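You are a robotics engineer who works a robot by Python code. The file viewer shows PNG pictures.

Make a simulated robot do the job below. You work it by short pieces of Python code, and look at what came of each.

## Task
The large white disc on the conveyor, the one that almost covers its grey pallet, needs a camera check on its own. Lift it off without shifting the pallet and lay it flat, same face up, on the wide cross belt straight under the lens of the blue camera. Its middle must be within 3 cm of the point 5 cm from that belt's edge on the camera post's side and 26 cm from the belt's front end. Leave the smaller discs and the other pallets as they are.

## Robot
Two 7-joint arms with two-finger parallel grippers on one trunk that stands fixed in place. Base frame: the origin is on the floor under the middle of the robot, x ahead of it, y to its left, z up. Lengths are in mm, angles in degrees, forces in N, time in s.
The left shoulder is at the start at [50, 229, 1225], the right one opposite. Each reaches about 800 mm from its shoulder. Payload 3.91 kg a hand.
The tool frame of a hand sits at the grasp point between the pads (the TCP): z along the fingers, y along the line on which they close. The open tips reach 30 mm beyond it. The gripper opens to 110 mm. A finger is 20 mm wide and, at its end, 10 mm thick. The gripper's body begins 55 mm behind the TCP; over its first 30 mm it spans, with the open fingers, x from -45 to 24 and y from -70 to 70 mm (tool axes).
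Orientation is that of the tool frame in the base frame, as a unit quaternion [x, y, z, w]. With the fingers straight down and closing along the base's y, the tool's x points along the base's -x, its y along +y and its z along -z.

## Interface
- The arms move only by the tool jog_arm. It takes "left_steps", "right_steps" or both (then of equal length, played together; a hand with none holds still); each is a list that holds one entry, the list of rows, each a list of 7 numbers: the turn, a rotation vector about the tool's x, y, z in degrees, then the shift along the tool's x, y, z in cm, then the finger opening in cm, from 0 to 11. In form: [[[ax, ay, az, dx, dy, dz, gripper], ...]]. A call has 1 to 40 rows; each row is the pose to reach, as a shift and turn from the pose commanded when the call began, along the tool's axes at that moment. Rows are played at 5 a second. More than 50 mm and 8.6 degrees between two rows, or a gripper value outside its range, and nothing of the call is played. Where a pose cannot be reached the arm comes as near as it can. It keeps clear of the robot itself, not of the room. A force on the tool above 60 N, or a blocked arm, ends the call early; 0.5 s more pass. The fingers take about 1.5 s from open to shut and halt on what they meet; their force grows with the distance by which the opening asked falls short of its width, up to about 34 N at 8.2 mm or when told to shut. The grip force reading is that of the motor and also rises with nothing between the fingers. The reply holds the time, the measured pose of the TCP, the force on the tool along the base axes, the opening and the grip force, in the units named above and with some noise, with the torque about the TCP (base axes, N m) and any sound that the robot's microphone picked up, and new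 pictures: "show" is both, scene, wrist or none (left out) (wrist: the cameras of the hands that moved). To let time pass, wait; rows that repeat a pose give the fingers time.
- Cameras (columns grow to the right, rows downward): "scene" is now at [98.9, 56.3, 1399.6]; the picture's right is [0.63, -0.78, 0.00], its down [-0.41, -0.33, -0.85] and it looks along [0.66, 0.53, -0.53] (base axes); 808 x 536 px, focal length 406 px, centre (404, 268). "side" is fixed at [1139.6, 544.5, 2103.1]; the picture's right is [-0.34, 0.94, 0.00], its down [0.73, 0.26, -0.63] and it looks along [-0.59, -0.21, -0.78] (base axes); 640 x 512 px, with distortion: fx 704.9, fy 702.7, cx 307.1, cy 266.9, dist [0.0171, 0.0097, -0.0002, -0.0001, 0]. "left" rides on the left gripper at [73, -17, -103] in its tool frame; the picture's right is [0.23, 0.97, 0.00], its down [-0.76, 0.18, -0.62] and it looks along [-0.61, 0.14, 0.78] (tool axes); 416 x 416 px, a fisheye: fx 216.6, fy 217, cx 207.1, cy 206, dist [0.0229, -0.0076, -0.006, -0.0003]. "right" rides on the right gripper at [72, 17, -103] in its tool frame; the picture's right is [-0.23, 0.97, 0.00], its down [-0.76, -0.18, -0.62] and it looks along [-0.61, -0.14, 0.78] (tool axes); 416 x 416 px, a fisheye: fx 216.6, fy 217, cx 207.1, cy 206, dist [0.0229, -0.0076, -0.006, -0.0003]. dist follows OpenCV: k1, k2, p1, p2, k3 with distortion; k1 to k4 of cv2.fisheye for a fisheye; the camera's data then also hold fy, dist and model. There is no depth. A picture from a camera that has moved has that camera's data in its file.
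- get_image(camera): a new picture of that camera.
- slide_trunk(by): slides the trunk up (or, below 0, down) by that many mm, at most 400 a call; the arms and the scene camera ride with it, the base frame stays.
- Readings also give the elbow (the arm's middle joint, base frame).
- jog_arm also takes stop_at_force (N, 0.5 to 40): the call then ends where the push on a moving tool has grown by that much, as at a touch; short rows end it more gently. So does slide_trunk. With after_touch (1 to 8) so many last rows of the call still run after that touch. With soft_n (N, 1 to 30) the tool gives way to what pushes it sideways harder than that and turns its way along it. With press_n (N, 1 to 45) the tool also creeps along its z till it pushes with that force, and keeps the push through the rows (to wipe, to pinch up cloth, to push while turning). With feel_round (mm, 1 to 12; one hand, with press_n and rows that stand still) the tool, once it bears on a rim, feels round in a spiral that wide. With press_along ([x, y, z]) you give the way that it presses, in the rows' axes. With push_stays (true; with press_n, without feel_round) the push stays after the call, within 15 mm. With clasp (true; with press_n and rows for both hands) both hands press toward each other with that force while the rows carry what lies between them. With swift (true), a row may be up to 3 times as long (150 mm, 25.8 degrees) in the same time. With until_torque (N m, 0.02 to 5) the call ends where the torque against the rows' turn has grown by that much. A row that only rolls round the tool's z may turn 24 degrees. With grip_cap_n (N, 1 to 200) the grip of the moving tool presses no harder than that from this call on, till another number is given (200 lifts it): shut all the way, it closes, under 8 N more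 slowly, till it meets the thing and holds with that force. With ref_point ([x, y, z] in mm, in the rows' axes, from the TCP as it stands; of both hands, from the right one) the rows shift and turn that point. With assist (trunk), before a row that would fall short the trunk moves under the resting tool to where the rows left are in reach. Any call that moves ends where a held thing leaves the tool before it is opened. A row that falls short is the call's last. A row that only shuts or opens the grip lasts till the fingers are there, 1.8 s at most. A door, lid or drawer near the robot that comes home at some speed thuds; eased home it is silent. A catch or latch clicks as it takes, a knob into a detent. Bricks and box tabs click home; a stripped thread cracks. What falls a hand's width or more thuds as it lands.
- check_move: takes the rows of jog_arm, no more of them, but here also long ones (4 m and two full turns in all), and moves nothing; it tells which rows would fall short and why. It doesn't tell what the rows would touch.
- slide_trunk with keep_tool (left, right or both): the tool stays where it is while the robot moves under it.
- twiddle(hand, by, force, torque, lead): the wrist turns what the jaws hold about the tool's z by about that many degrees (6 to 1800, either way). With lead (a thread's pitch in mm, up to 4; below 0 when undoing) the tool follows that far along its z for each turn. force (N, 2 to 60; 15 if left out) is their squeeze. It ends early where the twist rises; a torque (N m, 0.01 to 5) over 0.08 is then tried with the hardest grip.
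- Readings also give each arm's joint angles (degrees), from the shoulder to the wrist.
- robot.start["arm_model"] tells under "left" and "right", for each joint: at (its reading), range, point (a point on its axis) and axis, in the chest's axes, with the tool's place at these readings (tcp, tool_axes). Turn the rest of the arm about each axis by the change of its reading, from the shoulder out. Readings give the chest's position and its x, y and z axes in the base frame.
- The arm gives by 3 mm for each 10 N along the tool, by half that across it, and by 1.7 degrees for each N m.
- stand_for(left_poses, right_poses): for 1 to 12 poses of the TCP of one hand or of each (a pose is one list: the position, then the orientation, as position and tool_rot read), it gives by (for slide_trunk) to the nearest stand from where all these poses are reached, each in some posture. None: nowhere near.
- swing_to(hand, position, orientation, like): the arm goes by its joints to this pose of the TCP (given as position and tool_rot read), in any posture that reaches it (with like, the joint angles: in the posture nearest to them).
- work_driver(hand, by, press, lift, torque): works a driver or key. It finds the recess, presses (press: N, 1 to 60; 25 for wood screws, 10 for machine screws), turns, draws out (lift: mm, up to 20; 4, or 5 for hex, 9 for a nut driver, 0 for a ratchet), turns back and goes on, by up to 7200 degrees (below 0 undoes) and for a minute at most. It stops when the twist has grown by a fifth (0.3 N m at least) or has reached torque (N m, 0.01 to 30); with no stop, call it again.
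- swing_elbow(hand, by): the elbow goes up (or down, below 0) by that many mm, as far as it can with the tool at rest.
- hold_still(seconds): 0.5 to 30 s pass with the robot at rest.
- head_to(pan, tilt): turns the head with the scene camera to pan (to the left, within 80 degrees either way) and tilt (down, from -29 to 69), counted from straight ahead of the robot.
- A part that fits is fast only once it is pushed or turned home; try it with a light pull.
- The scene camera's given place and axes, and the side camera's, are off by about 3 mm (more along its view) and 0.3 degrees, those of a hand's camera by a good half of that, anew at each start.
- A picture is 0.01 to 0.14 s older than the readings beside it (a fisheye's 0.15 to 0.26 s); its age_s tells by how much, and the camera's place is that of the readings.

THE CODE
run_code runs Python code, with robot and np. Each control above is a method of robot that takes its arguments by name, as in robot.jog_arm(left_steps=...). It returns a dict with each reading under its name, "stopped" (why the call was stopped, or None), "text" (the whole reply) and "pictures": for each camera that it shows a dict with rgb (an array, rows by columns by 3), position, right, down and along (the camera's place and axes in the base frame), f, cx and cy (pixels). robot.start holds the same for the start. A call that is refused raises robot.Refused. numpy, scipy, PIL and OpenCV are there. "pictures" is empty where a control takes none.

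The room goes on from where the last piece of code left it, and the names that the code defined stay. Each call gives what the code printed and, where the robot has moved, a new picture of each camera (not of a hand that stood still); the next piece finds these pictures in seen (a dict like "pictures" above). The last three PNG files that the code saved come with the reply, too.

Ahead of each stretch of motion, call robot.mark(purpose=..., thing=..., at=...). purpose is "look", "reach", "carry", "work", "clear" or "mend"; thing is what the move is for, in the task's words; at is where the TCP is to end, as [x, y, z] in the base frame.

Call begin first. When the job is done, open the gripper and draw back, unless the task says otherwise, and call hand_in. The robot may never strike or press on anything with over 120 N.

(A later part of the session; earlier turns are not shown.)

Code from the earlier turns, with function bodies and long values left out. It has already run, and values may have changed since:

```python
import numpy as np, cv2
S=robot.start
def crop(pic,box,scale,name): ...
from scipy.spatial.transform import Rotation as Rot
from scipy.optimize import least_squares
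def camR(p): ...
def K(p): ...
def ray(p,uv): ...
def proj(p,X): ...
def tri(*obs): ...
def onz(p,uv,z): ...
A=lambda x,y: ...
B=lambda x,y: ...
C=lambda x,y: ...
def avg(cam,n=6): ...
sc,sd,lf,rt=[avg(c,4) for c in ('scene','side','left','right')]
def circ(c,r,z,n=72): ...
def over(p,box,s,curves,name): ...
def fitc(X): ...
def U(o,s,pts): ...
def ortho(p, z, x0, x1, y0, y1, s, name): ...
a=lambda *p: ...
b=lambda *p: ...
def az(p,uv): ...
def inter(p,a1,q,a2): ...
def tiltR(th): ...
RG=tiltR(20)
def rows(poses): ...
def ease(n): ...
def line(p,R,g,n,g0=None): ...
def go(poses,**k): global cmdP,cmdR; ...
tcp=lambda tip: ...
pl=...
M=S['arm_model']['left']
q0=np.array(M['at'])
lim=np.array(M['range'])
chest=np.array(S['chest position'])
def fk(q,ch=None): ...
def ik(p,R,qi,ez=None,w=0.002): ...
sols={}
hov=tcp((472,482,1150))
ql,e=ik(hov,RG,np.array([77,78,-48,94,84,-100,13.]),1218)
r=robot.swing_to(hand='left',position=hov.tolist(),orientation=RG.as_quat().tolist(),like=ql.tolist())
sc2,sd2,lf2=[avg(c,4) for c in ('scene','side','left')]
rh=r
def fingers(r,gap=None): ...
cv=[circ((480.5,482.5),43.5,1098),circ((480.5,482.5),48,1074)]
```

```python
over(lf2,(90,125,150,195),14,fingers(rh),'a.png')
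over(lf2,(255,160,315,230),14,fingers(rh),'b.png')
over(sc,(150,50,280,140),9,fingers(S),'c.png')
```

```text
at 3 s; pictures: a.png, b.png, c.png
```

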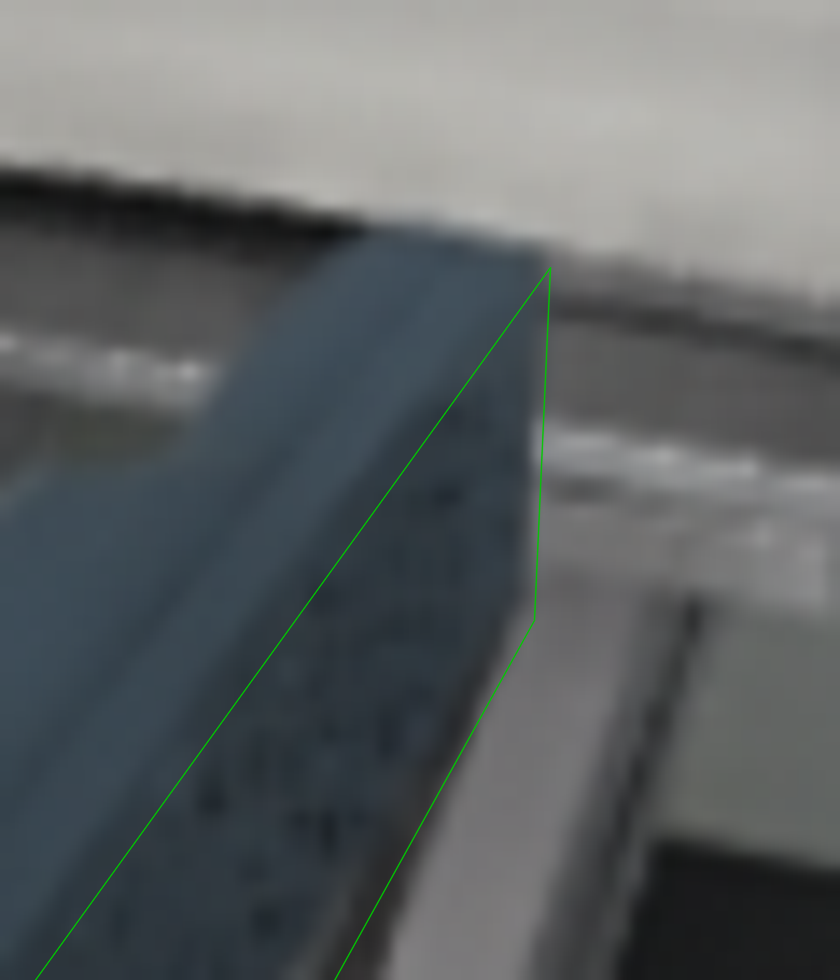

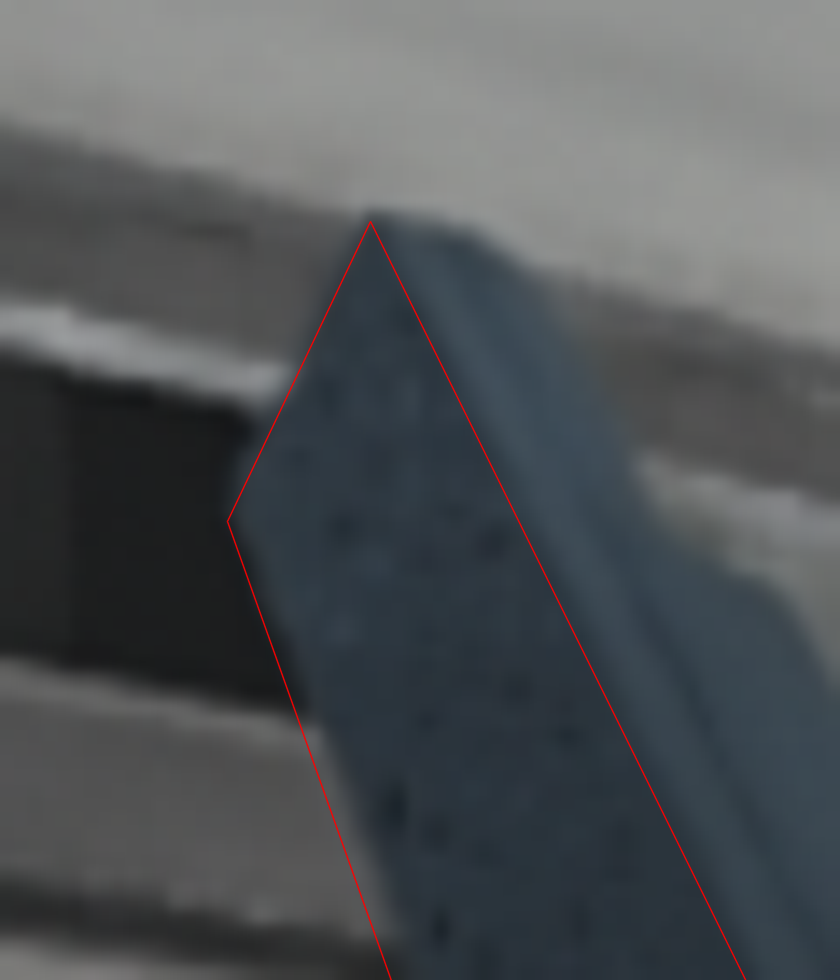

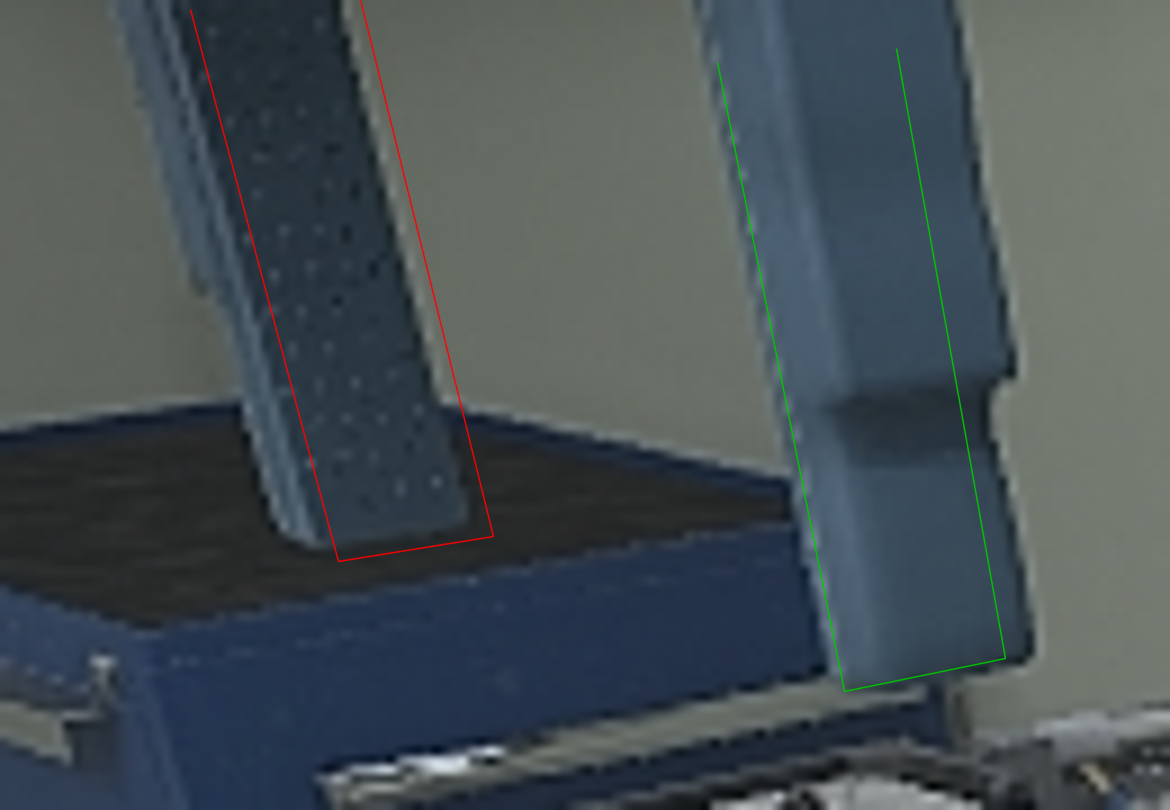

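```python
def corr(p,d):
    q=dict(p);R=camR(p);q['position']=p['position']+R.T@d[:3];R2=Rot.from_rotvec(d[3:],degrees=True).as_matrix()@R
    q['right'],q['down'],q['along']=R2;return q
L2=lambda *p:U((155,65),9,p); L1=lambda *p:U((150,145),12,p); S1=lambda *p:U((300,215),12,p); D1=lambda *p:U((365,315),12,p)
F0=fingers(S);F1=fingers(rh)
ctl=[('l2',F1[1][1],U((90,125),14,(543,247)),.5),('l2',F1[1][2],U((90,125),14,(523,600)),.5),('l2',F1[0][1],U((255,160),14,(368,206)),.5),('l2',F1[0][2],U((255,160),14,(224,497)),.5),
('sc',F0[0][1],U((150,50),9,(322,549)),.6),('sc',F0[0][2],U((150,50),9,(472,524)),.6),('sc',F0[1][1],U((150,50),9,(831,680)),.8),
('sc2',F1[0][1],U((280,170),9,(254,329)),.7),('sc2',F1[0][2],U((280,170),9,(331,262)),.7),('sc2',F1[1][1],U((280,170),9,(718,508)),1),
('sd',F1[0][2],U((355,280),9,(768,525)),.7),('sd',F1[1][2],U((355,280),9,(168,348)),.8)]
edges=[('l2','pb',L2((70,490),(95,385),(150,272),(240,180),(360,117),(490,97),(620,108),(750,163),(860,262),(930,380),(965,510))),
('l2','pt',L2((200,265),(300,192),(400,155),(500,145),(620,160),(730,205),(810,265))),
('l2','db',L2((170,330),(250,265),(350,212),(490,186),(620,202),(730,250),(830,335),(890,420))),
('l2','dt',L2((160,380),(250,308),(360,260),(490,240),(620,257),(730,305),(830,385),(86,530),(942,600))),
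('l2','df',L2((170,780),(280,870),(400,910),(520,920),(650,905),(770,865),(860,795))),
('l2','h',L2((353,620),(375,565),(430,525),(495,510),(570,525),(630,570),(653,630),(630,690),(400,705))),
('l2','hb',L2((385,590),(430,640),(510,662),(590,645),(635,610))),
('l1','pb',L1((170,410),(215,275),(320,180),(450,148),(590,180),(695,275),(745,410))),
('l1','h',L1((360,475),(390,425),(450,402),(515,422),(545,475),(525,535),(455,563),(385,535))),
('l1','dt',L1((183,470),(733,480),(690,600),(590,675),(460,703),(320,665),(220,575))),
('sc','pb',S1((178,510),(240,590),(360,640),(500,657),(660,635),(800,570),(885,470))),
('sc','pt',S1((260,532),(380,572),(500,582),(640,565),(780,505))),
('sc','db',S1((250,495),(370,540),(500,553),(650,530),(790,465))),
('sc','dt',S1((800,390),(660,458),(500,482),(340,464),(230,412))),
('sc','df',S1((250,250),(400,175),(560,154),(720,175))),
('sc','h',S1((405,310),(450,268),(535,250),(610,265),(638,297),(600,335),(510,354),(435,340))),
('sd','pb',D1((122,500),(160,630),(280,740),(470,793),(640,755),(760,650),(802,510))),
('sd','h',D1((363,400),(395,335),(465,310),(545,340),(585,410),(555,470),(480,498),(400,465))),
('sd','dt',D1((157,390),(200,265),(320,175),(460,150),(620,185),(740,280),(790,420),(750,560),(640,648),(500,678),(340,643),(210,535)))]
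def cams(x): return dict(l1=corr(lf,x[:6]),l2=corr(lf2,x[:6]),sc=corr(sc,x[6:12]),sc2=corr(sc2,x[6:12]),sd=corr(sd,x[12:18]))
def res(x):
    c=cams(x); cx,cy,rd,zt,ch,zb,rhh,zhb,px,py,rp,z0,z1=x[18:]
    G=dict(pb=(px,py,rp,z0),pt=(px,py,rp-.5,z1-.5),db=(cx,cy,rd,zb),dt=(cx,cy,rd,zt-ch),df=(cx,cy,rd-ch,zt),h=(cx,cy,rhh,zt),hb=(cx,cy,rhh,zhb))
    r=[x[:3]/1.2,x[3:6]/.2,x[6:9]/3,x[9:12]/.3,x[12:15]/3,x[15:18]/.3]
    for k,X,u,s in ctl: r.append((proj(c[k],X)-u)/s)
    for k,e,u in edges:
        g=G[e];X=onz(c[k],u,g[3]);d=X[:,:2]-g[:2];d/=np.linalg.norm(d,axis=1)[:,None]
        Y=np.c_[np.array(g[:2])+g[2]*d,np.full(len(d),g[3])];v=proj(c[k],Y);t=proj(c[k],Y+.1*np.c_[-d[:,1],d[:,0],0*d[:,0]])-v;t/=np.linalg.norm(t,axis=1)[:,None]
        r.append(((u-v)[:,0]*t[:,1]-(u-v)[:,1]*t[:,0])/.6)
    return np.concatenate(r)
fit=least_squares(res,np.r_[np.zeros(18),480,482,44,1099,2,1087,15,1086,480,482,48,1074,1085],diff_step=None)
sg=np.sqrt(np.diag(np.linalg.inv(fit.jac.T@fit.jac)))
print(fit.x[:18].round(2), np.sqrt(np.mean(fit.fun**2)))
for n,v,s in zip('cx,cy,rd,zt,ch,zb,rh,zhb,px,py,rp,z0,z1'.split(','),fit.x[18:],sg[18:]): print(n,round(v,1),round(s,1))
CX=fit.x; cc=cams(CX)
ortho(cc['sc'],CX[29],350,800,0,400,2,'a.png');ortho(cc['sd'],CX[29],350,800,0,400,2,'b.png');ortho(cc['l2'],CX[29],350,800,0,400,2,'c.png')
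```

```text
[-1.01  0.3  -0.29  0.24 -0.49  0.01 -0.47  0.33 -2.48 -0.05 -0.57  0.42  0.87  0.46  0.89  0.18 -0.08 -0.01] 0.8294915884673234
cx 484.4 0.5
cy 485.6 0.3
rd 43.6 0.2
zt 1096.4 0.6
ch 0.6 0.3
zb 1084.8 0.7
rh 15.1 0.2
zhb 1082.8 0.8
px 484.9 0.5
py 485.5 0.3
rp 47.8 0.2
z0 1072.2 0.7
z1 1083.1 0.7
at 3 s; pictures: a.png, b.png, c.png
```

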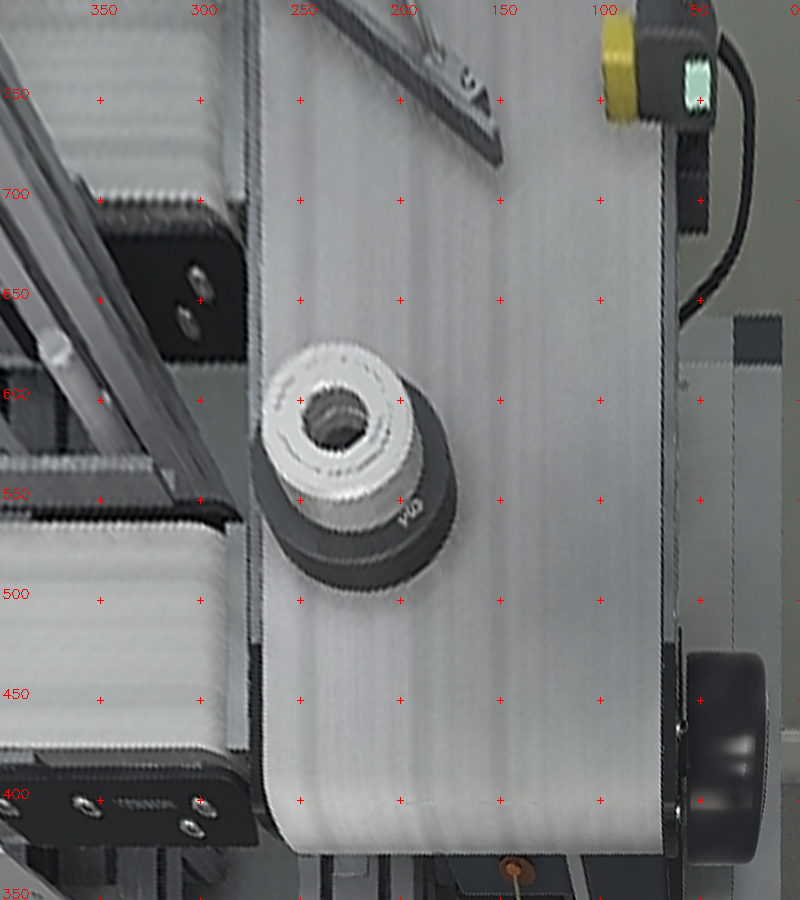

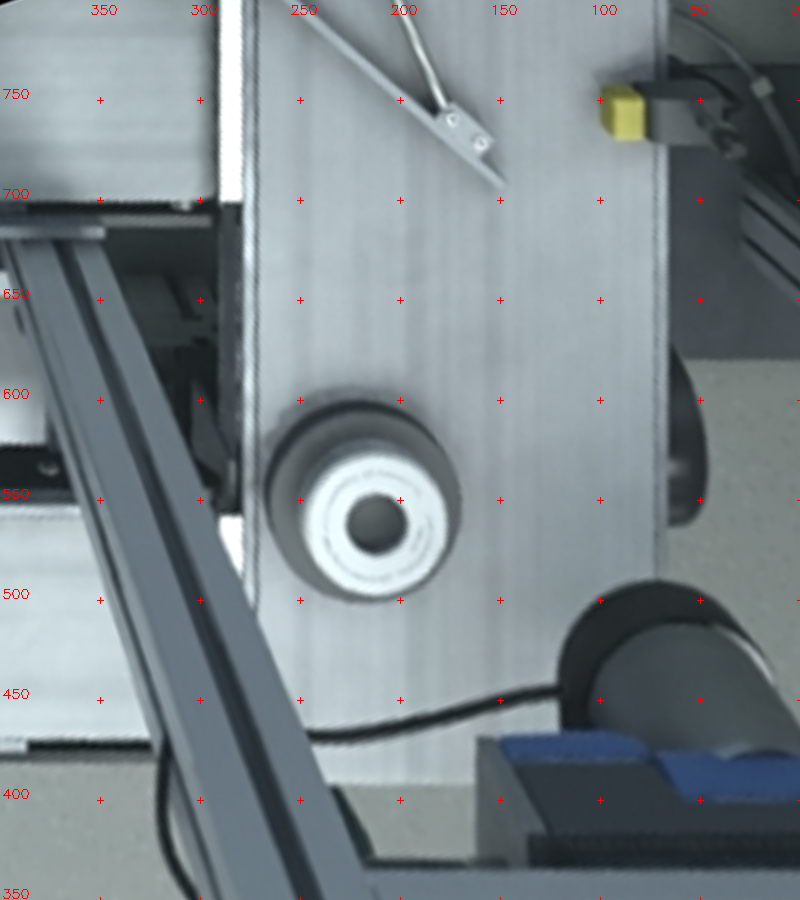

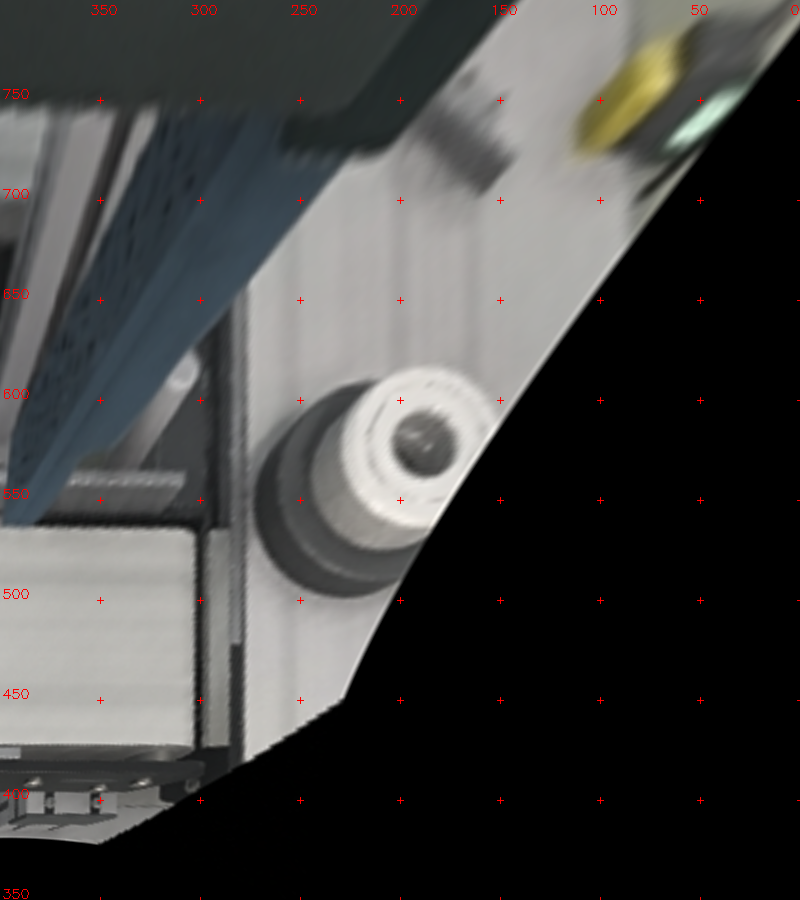

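```python
def fromortho(c,px,py): return proj(cc[c],[800-py/2,400-px/2,CX[29]])
ties=[[('sc',fromortho('sc',335,418)),('sd',fromortho('sd',377,523)),('l2',fromortho('l2',424,444))],
[('sc',fromortho('sc',256,644)),('l2',fromortho('l2',237,645))],
[('sc',A(190,413)),('l1',C(643,305))],[('sc',A(256,450)),('l1',C(555,289)),('l2',fromortho('l2',34,784))],[('sc',A(357,508)),('l1',C(438,274)),('l2',fromortho('l2',143,783))],
[('sc',A(331,515)),('l1',C(478,270)),('l2',fromortho('l2',99,791))]]
T0=np.array([tri(*[(cc[k],u) for k,u in t])[0] for t in ties])
def res2(x):
    c=cams(x);T=x[31:].reshape(-1,3)
    return np.concatenate([res(x[:31])]+[(proj(c[k],T[i])-u)/.5 for i,t in enumerate(ties) for k,u in t])
fit2=least_squares(res2,np.r_[CX,T0.ravel()])
print(fit2.x[:18].round(2), np.sqrt(np.mean(fit2.fun**2)));print(fit2.fun[18:42].round(1),fit2.fun[-32:].round(1))
print(dict(zip('cx,cy,rd,zt,ch,zb,rh,zhb,px,py,rp,z0,z1'.split(','),fit2.x[18:31].round(1).tolist())))
for z in (1094,1096,1098): print(z,[fitc(onz({'l2':lf2,'l1':lf,'sc':sc,'sd':sd}[k],u+.5,z)) for k,e,u in edges if e=='h'])
```

```text
[-1.01  0.42 -0.62  0.21 -0.53  0.14 -0.8   2.07 -2.91 -0.13 -0.59  0.18  0.85  0.54  0.43  0.22 -0.05  0.22] 0.8225602051160591
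[ 0.8 -0.2  1.  -0.1 -1.5  0.2 -1.6  1.1 -1.3  0.  -0.4  0.3 -0.9  0.2  0.1  0.9  0.4  0.5 -0.7  0.4 -0.5 -1.1  0.6 -0.6] [-0.8  1.2  0.   0.5 -0.9  1.3 -0.3  0.4 -0.1  0.4 -0.3  0.2 -0.3  0.4 -0.2  0.4  0.9  0.9 -0.5 -0.2  1.4 -0.9  1.2 -0.1 -0.1 -1.1  0.  -0.   0.6
 -0.7 -0.2  0.4]
{'cx': 484.6, 'cy': 485.6, 'rd': 43.8, 'zt': 1095.9, 'ch': 0.6, 'zb': 1084.3, 'rh': 15.1, 'zhb': 1082.3, 'px': 485.0, 'py': 485.5, 'rp': 47.9, 'z0': 1071.8, 'z1': 1082.6}
1094 [(array([485.3, 485.5,  15.1]), np.float64(0.2)), (array([484.1, 483.5,  15.1]), np.float64(0.4)), (array([484.5, 492.5,  14.9]), np.float64(0.6)), (array([479.5, 482.6,  15.4]), np.float64(0.3))]
1096 [(array([483.7, 485.3,  14.9]), np.float64(0.2)), (array([482.8, 483.4,  15. ]), np.float64(0.4)), (array([481.9, 489.7,  14.8]), np.float64(0.6)), (array([480.8, 482.7,  15.3]), np.float64(0.3))]
1098 [(array([482.1, 485. ,  14.8]), np.float64(0.2)), (array([481.5, 483.3,  15. ]), np.float64(0.4)), (array([479.4, 486.8,  14.7]), np.float64(0.6)), (array([482.2, 482.8,  15.3]), np.float64(0.3))]
at 3 s; pictures: none, as the robot has not moved
```

```python
CX=fit2.x[:31]
G=tcp((486.7,485.3,1088.8))
robot.mark(purpose="reach",thing="large white disc",at=G.tolist())
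r=go(line(G,RG,10.4,8,11)); rg=r
sc3,sd3,lf3=[avg(c,3) for c in ('scene','side','left')]
cv=[circ(CX[18:20],CX[20],CX[21]-.6),circ(CX[26:28],CX[28],CX[29])]
over(corr(lf3,CX[:6]),(100,90,310,250),6,cv+fingers(r),'a.png')
over(corr(sc3,CX[6:12]),(290,190,400,290),10,cv+fingers(r),'b.png')
over(corr(sd3,CX[12:18]),(350,300,465,400),9,cv+fingers(r),'c.png')
```

```text
time: 4.8
left_position: [475.5, 487.2, 1116.5]
left_tool_rot: [0.0, 0.985, 0.0, 0.174]
left_contact_force: [-0.4, -0.4, 0.3]
left_moment: [0.0, -0.01, -0.04]
left_finger_gap: 104.1
left_grasp_force: 0.0
left_joint angles: [64.9, 77.8, -47.5, 93.0, 81.3, -88.6, 12.0]
left_elbow: [126.2, 525.9, 1204.1]
right_position: [351.8, 14.3, 1352.9]
right_tool_rot: [-0.001, 1.0, 0.0, 0.0]
right_contact_force: [1.0, 0.0, 0.4]
right_moment: [-0.03, -0.01, -0.02]
right_finger_gap: 109.9
right_grasp_force: 0.0
right_joint angles: [125.3, 7.3, -73.9, 77.2, 122.8, -114.6, 82.4]
right_elbow: [297.2, -250.2, 1409.5]
left joints allow a turn about the tool's z of: [180.0, -160.0]
trunk travel left (down, up): [-445.0, 58.0]
chest position: [-0.2, 0.8, 1225.2]
chest axes: [[1.0, 0.0, 0.0], [0.0, 1.0, 0.0], [0.0, 0.0, 1.0]]
head pan, tilt: [39.0, 31.9]
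scene None
side None
left None
at 5 s; pictures: scene, left, side, a.png, b.png, c.png
```

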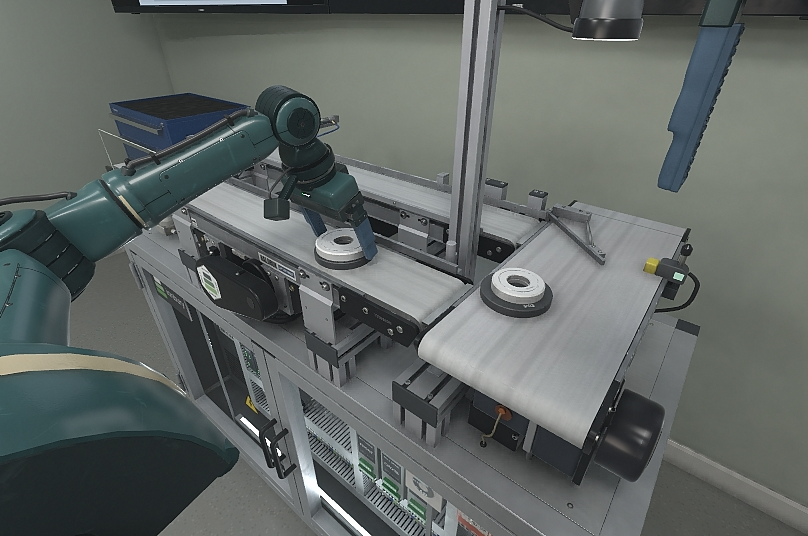

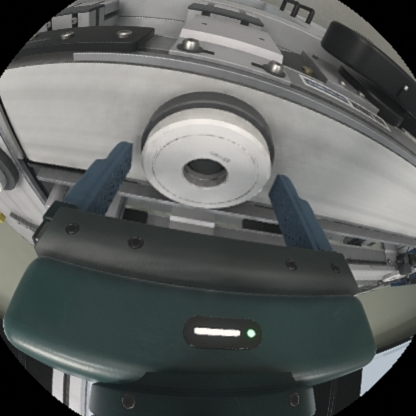

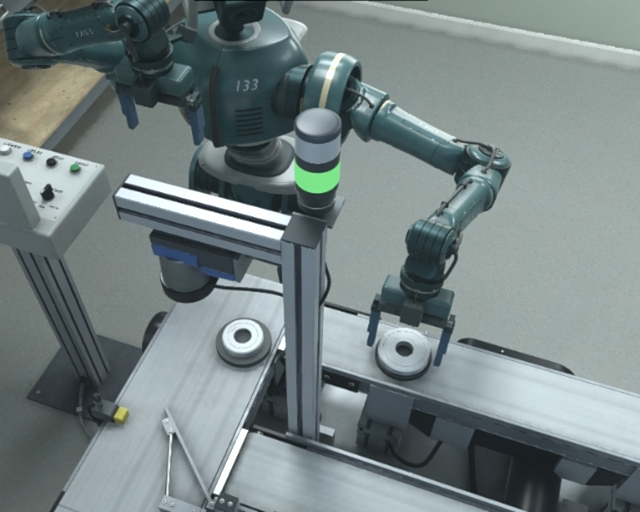

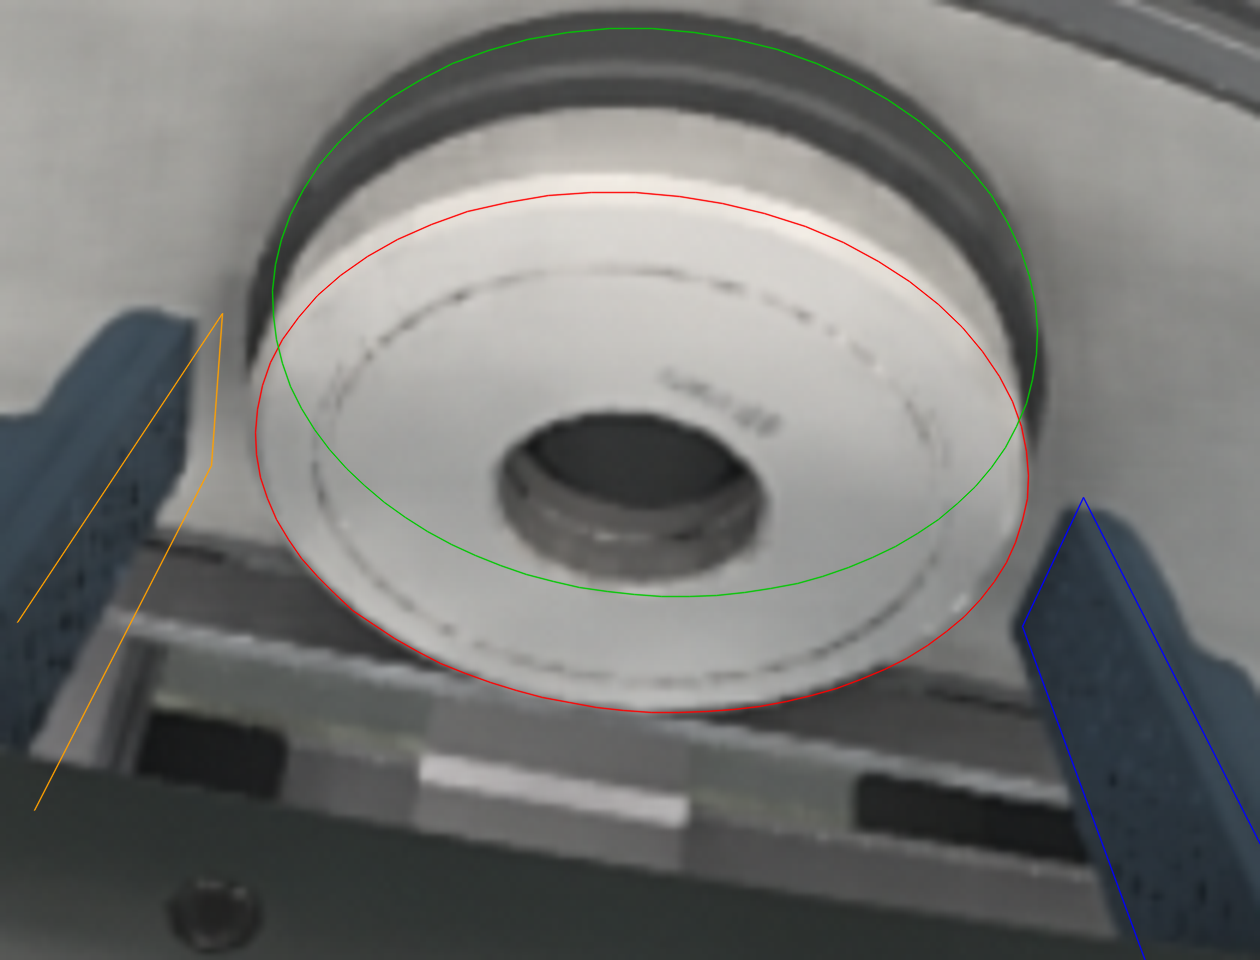

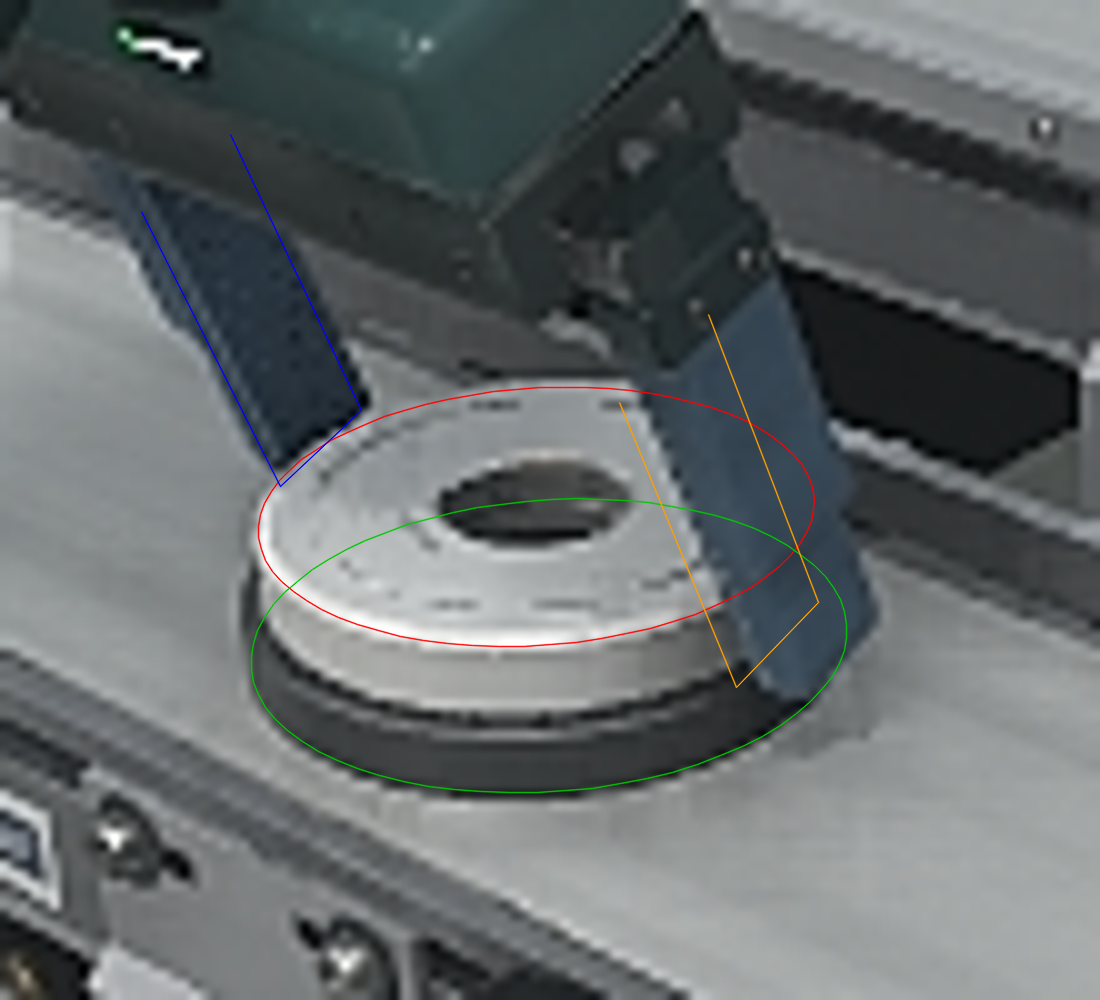

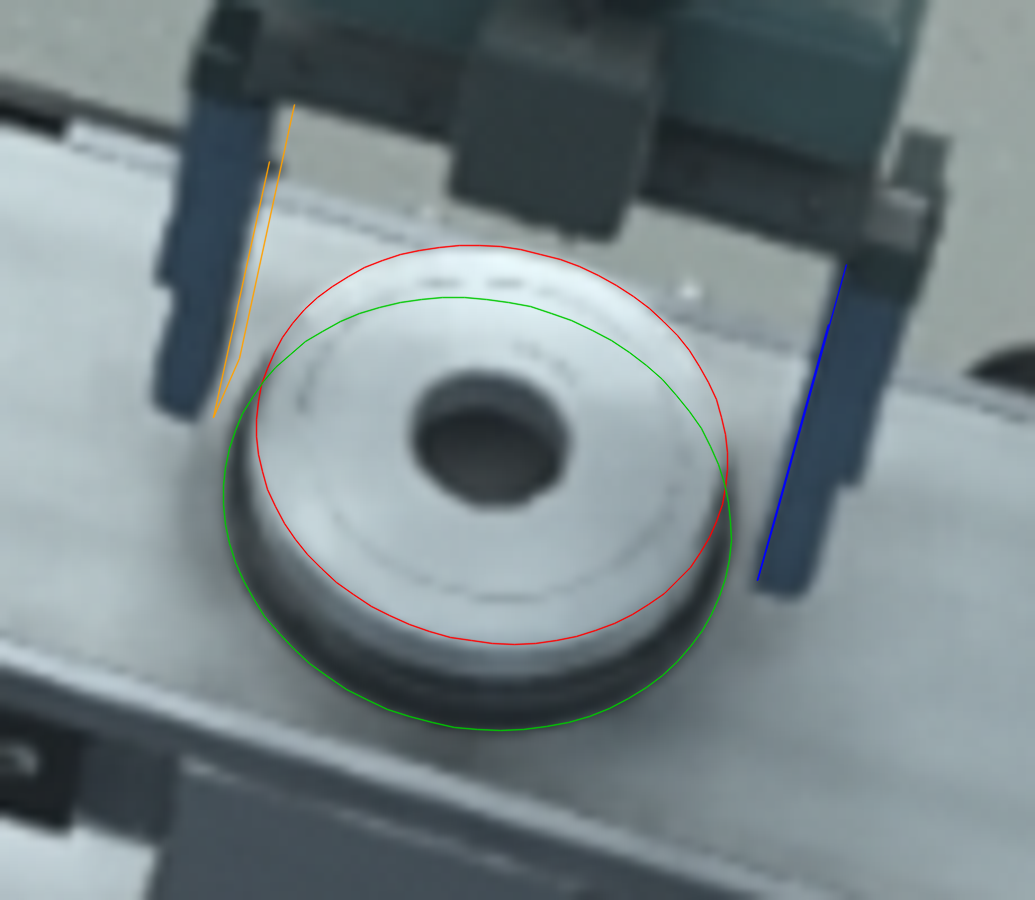

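```python
print({k:v for k,v in lf3.items() if k!='rgb'})
for i in range(4):
    g=robot.get_image(camera='left'); p=g['pictures']['left']; print(p['position'],p['along'],g.get('left_position'))
def mount(pic,p,R): return R.inv().apply(pic['position']-p), R.inv().apply(camR(pic))
print(mount(lf,np.array([326.1,486.2,1338.4]),tiltR(0)));print(mount(lf2,hov,RG));print(mount(lf3,G,RG)); print(G)
for rr in (S,rh,rg): print(fk(np.array(rr['left_joint angles']))[0].round(1),rr['left_position'])
L3=lambda *p:U((100,90),6,p)
e3=[('l3','pb',L3((248,320),(275,220),(350,115),(470,40),(620,10),(780,35),(900,108),(1000,235),(1046,380))),
('l3','pt',L3((380,152),(480,93),(620,68),(760,92),(880,155),(950,225))),
('l3','db',L3((330,235),(400,170),(500,123),(620,106),(750,128),(860,185),(950,272))),
('l3','dt',L3((248,425),(330,268),(410,216),(510,183),(620,173),(750,194),(860,245),(950,318),(1030,470))),
('l3','df',L3((290,555),(380,630),(500,685),(650,712),(800,699),(920,655),(995,585))),
('l3','h',L3((496,485),(520,445),(570,417),(630,410),(700,428),(750,465),(767,505),(745,550),(690,575),(630,581),(560,563),(512,525))),
('l3','hb',L3((530,455),(570,490),(645,510),(705,502),(742,478)))]
for z in (1094,1096,1098,1100): print(z,[fitc(onz(lf3,u+.5,z)) for k,e,u in e3 if e in('h',)],fitc(onz(lf3,np.r_[e3[3][2],e3[4][2]]+.5,z-1)),fitc(onz(lf2,np.r_[edges[3][2],edges[4][2]]+.5,z-1)),fitc(onz(lf3,e3[0][2]+.5,z-24)))
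crop(lf3,(100,90,310,250),6,'a.png')
```

```text
{'position': array([ 372.9,  469.4, 1189.2]), 'right': array([-0.2123,  0.9741, -0.0767]), 'down': array([0.5034, 0.1763, 0.8459]), 'along': array([ 0.8376,  0.1411, -0.5278]), 'f': 216.6, 'cx': 207.1, 'cy': 206.0, 'fy': 217.0, 'dist': array([ 0.0229, -0.0076, -0.006 , -0.0003]), 'model': 'fisheye', 'age_s': 0.177}
[ 372.9  469.4 1189.2] [ 0.8376  0.1411 -0.5278] None
[ 372.9  469.4 1189.2] [ 0.8376  0.1411 -0.5278] None
[ 372.9  469.4 1189.2] [ 0.8376  0.1411 -0.5278] None
[ 372.9  469.4 1189.2] [ 0.8376  0.1411 -0.5278] None
(array([  72.2,  -17.6, -103.1]), array([[ 0.2248513 ,  0.9743928 ,  0.00075554],
       [-0.76051998,  0.17598255, -0.6250116 ],
       [-0.60913976,  0.13996007,  0.7806151 ]]))
(array([  72.34220041,  -15.3       , -102.21609599]), array([[ 0.22731754,  0.97382053,  0.00056045],
       [-0.76235636,  0.17831379, -0.62210688],
       [-0.60592039,  0.14098854,  0.78293213]]))
(array([  72.59819786,  -15.9       , -103.26703144]), array([[ 0.22577432,  0.97417946, -0.00058346],
       [-0.76232123,  0.17630142, -0.62272317],
       [-0.60654126,  0.14103969,  0.78244202]]))
[ 476.4393957   485.3        1116.99077862]
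[ 326.   486.3 1338.5] [325.9, 486.2, 1338.2]
[ 462.   482.8 1177.5] [462.2, 482.0, 1177.7]
[ 475.8  487.  1116.2] [475.5, 487.2, 1116.5]
1094 [(array([484.2, 484.9,  14.9]), np.float64(0.5))] (array([485.9, 485.4,  45.2]), np.float64(1.1)) (array([486.1, 485.7,  44.3]), np.float64(1.2)) (array([487.1, 484.7,  50.1]), np.float64(1.9))
1096 [(array([481.9, 484.6,  14.6]), np.float64(0.5))] (array([483.5, 485.1,  44.2]), np.float64(1.1)) (array([484.5, 485.4,  43.8]), np.float64(1.1)) (array([485.2, 484.5,  49.2]), np.float64(1.8))
1098 [(array([479.6, 484.3,  14.3]), np.float64(0.5))] (array([481.2, 484.7,  43.3]), np.float64(1.1)) (array([482.8, 485.2,  43.2]), np.float64(1.1)) (array([483.3, 484.2,  48.4]), np.float64(1.8))
1100 [(array([477.2, 483.9,  14. ]), np.float64(0.4))] (array([478.8, 484.4,  42.3]), np.float64(1.1)) (array([481.2, 484.9,  42.6]), np.float64(1.1)) (array([481.4, 483.9,  47.6]), np.float64(1.8))
at 5 s; pictures: a.png
```

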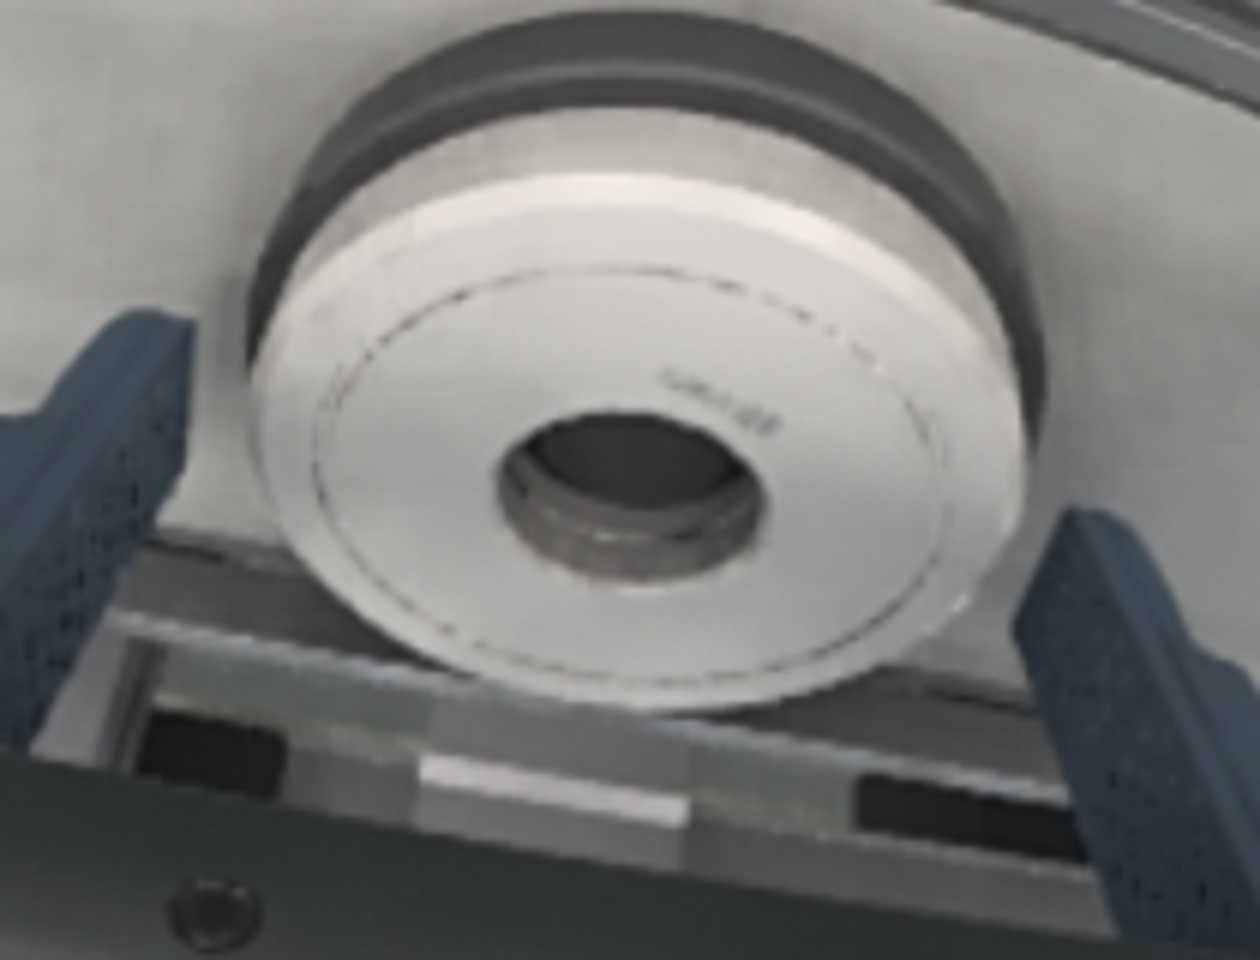

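```python
mP=np.array([72.5,-17.45,-103.1]); mR=np.array([[0.2256,0.9742,0],[-0.7617,0.1764,-0.6234],[-0.6073,0.1406,0.7819]])
def toolpose(pic):
    R=Rot.from_matrix(camR(pic).T@mR); return pic['position']-R.apply(mP),R
for p in (lf,lf2,lf3): t=toolpose(p); print(t[0].round(1),(t[1]*RG.inv()).as_rotvec(degrees=True).round(2))
def fg(pic,gap):
    p,R=toolpose(pic); return fingers({'left_position':p,'left_tool_rot':R.as_quat()},gap)
def cams(x): return dict(l1=corr(lf,x[:6]),l2=corr(lf2,x[:6]),l3=corr(lf3,x[:6]),sc=corr(sc,x[6:12]),sc2=corr(sc2,x[6:12]),sc3=corr(sc3,x[6:12]),sd=corr(sd,x[12:18]))
F0,F1,F2=fg(lf,110),fg(lf2,110),fg(lf3,105)
XX=[F1[1][1],F1[1][2],F1[0][1],F1[0][2],F0[0][1],F0[0][2],F0[1][1],F1[0][1],F1[0][2],F1[1][1],F1[0][2],F1[1][2]]
ctl=[(c[0],X,c[2],c[3]) for c,X in zip(ctl[:12],XX)]+[('sd',F2[0][2],U((350,300),9,(753,592)),.8),('sd',F2[1][2],U((350,300),9,(198,425)),.8),('sc3',F2[0][2],U((290,190),10,(373,405)),.8)]
edges=edges[:19]+e3
fit3=least_squares(res2,fit2.x)
print(fit3.x[:18].round(2), np.sqrt(np.mean(fit3.fun**2)));print(fit3.fun[18:48].round(1),fit3.fun[-32:].round(1))
print(dict(zip('cx,cy,rd,zt,ch,zb,rh,zhb,px,py,rp,z0,z1'.split(','),fit3.x[18:31].round(1).tolist())))
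print([f[1:3].round(1) for f in F2])
```

```text
[ 326.6  486.  1338.6] [-0.01 19.88 -0.05]
[ 462.1  484.2 1177.2] [-0.08  0.09  0.08]
[ 476.2  486.9 1117. ] [0.02 0.06 0.02]
[ 1.81  1.56 -0.7  -0.19 -0.39  0.5   1.07 -0.97 -0.43  0.14 -0.25  0.13  1.36  0.9   0.72  0.18 -0.12  0.14] 1.1526257097367765
[ 1.6 -0.7  1.6 -0.8 -1.8  0.7 -1.7  1.7 -0.5 -0.1  0.5 -0.1 -0.7  0.3 -0.3  0.7  0.1  0.3 -0.8  0.4  0.  -0.3  0.8  0.4 -0.7 -1.1  0.2 -0.7  0.1
 -0.2] [-0.2  0.3  0.2  0.5 -0.6  0.3  0.  -0.   0.  -0.1 -0.6  0.4 -0.5  0.9 -0.4  0.7  1.2  1.6 -0.7 -0.3  1.3 -0.8  1.3  0.4 -0.2 -1.3 -0.   0.1  0.8
 -0.2 -0.4  0.2]
{'cx': 483.4, 'cy': 487.2, 'rd': 43.9, 'zt': 1095.3, 'ch': -0.0, 'zb': 1084.4, 'rh': 15.0, 'zhb': 1083.0, 'px': 484.0, 'py': 486.7, 'rp': 48.3, 'z0': 1072.3, 'z1': 1083.6}
[array([[ 477. ,  539.4, 1085.4],
       [ 495.8,  539.4, 1092.2]]), array([[ 477.1,  434.4, 1085.4],
       [ 495.9,  434.4, 1092.2]])]
at 5 s; pictures: none, as the robot has not moved
```

```python
G2=G+[0,0,1.0]
robot.mark(purpose="reach",thing="large white disc",at=G2.tolist())
r=go([(G2,RG,g) for g in (9.9,9.4,8.9,8.3,7.5)]); rc=r
sc4,sd4,lf4=[avg(c,3) for c in ('scene','side','left')]
crop(lf4,(100,90,310,250),6,'a.png');crop(sc4,(290,190,400,290),10,'b.png')
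```

```text
time: 6.1
left_position: [477.5, 485.4, 1117.5]
left_tool_rot: [0.0, 0.985, 0.0, 0.174]
left_contact_force: [-0.8, -0.2, -0.4]
left_mean force: [-0.25, -0.08, 0.01]
left_moment: [-0.02, 0.0, 0.01]
left_finger_gap: 86.7
left_grasp_force: 33.6
left_joint angles: [65.0, 77.7, -47.5, 93.0, 81.3, -88.7, 11.9]
left_elbow: [126.2, 525.9, 1204.1]
right_position: [351.8, 14.3, 1352.9]
right_tool_rot: [-0.001, 1.0, 0.0, 0.0]
right_contact_force: [-0.8, 0.3, 0.0]
right_mean force: [0.03, 0.18, -0.25]
right_moment: [-0.02, 0.01, 0.02]
right_finger_gap: 109.9
right_grasp_force: 0.0
right_joint angles: [125.3, 7.3, -73.9, 77.2, 122.8, -114.6, 82.4]
right_elbow: [297.2, -250.2, 1409.5]
left joints allow a turn about the tool's z of: [180.0, -160.0]
trunk travel left (down, up): [-445.0, 58.0]
chest position: [-0.2, 0.8, 1225.2]
chest axes: [[1.0, 0.0, 0.0], [0.0, 1.0, 0.0], [0.0, 0.0, 1.0]]
head pan, tilt: [39.0, 31.9]
scene None
side None
left None
at 6 s; pictures: scene, left, side, a.png, b.png
```

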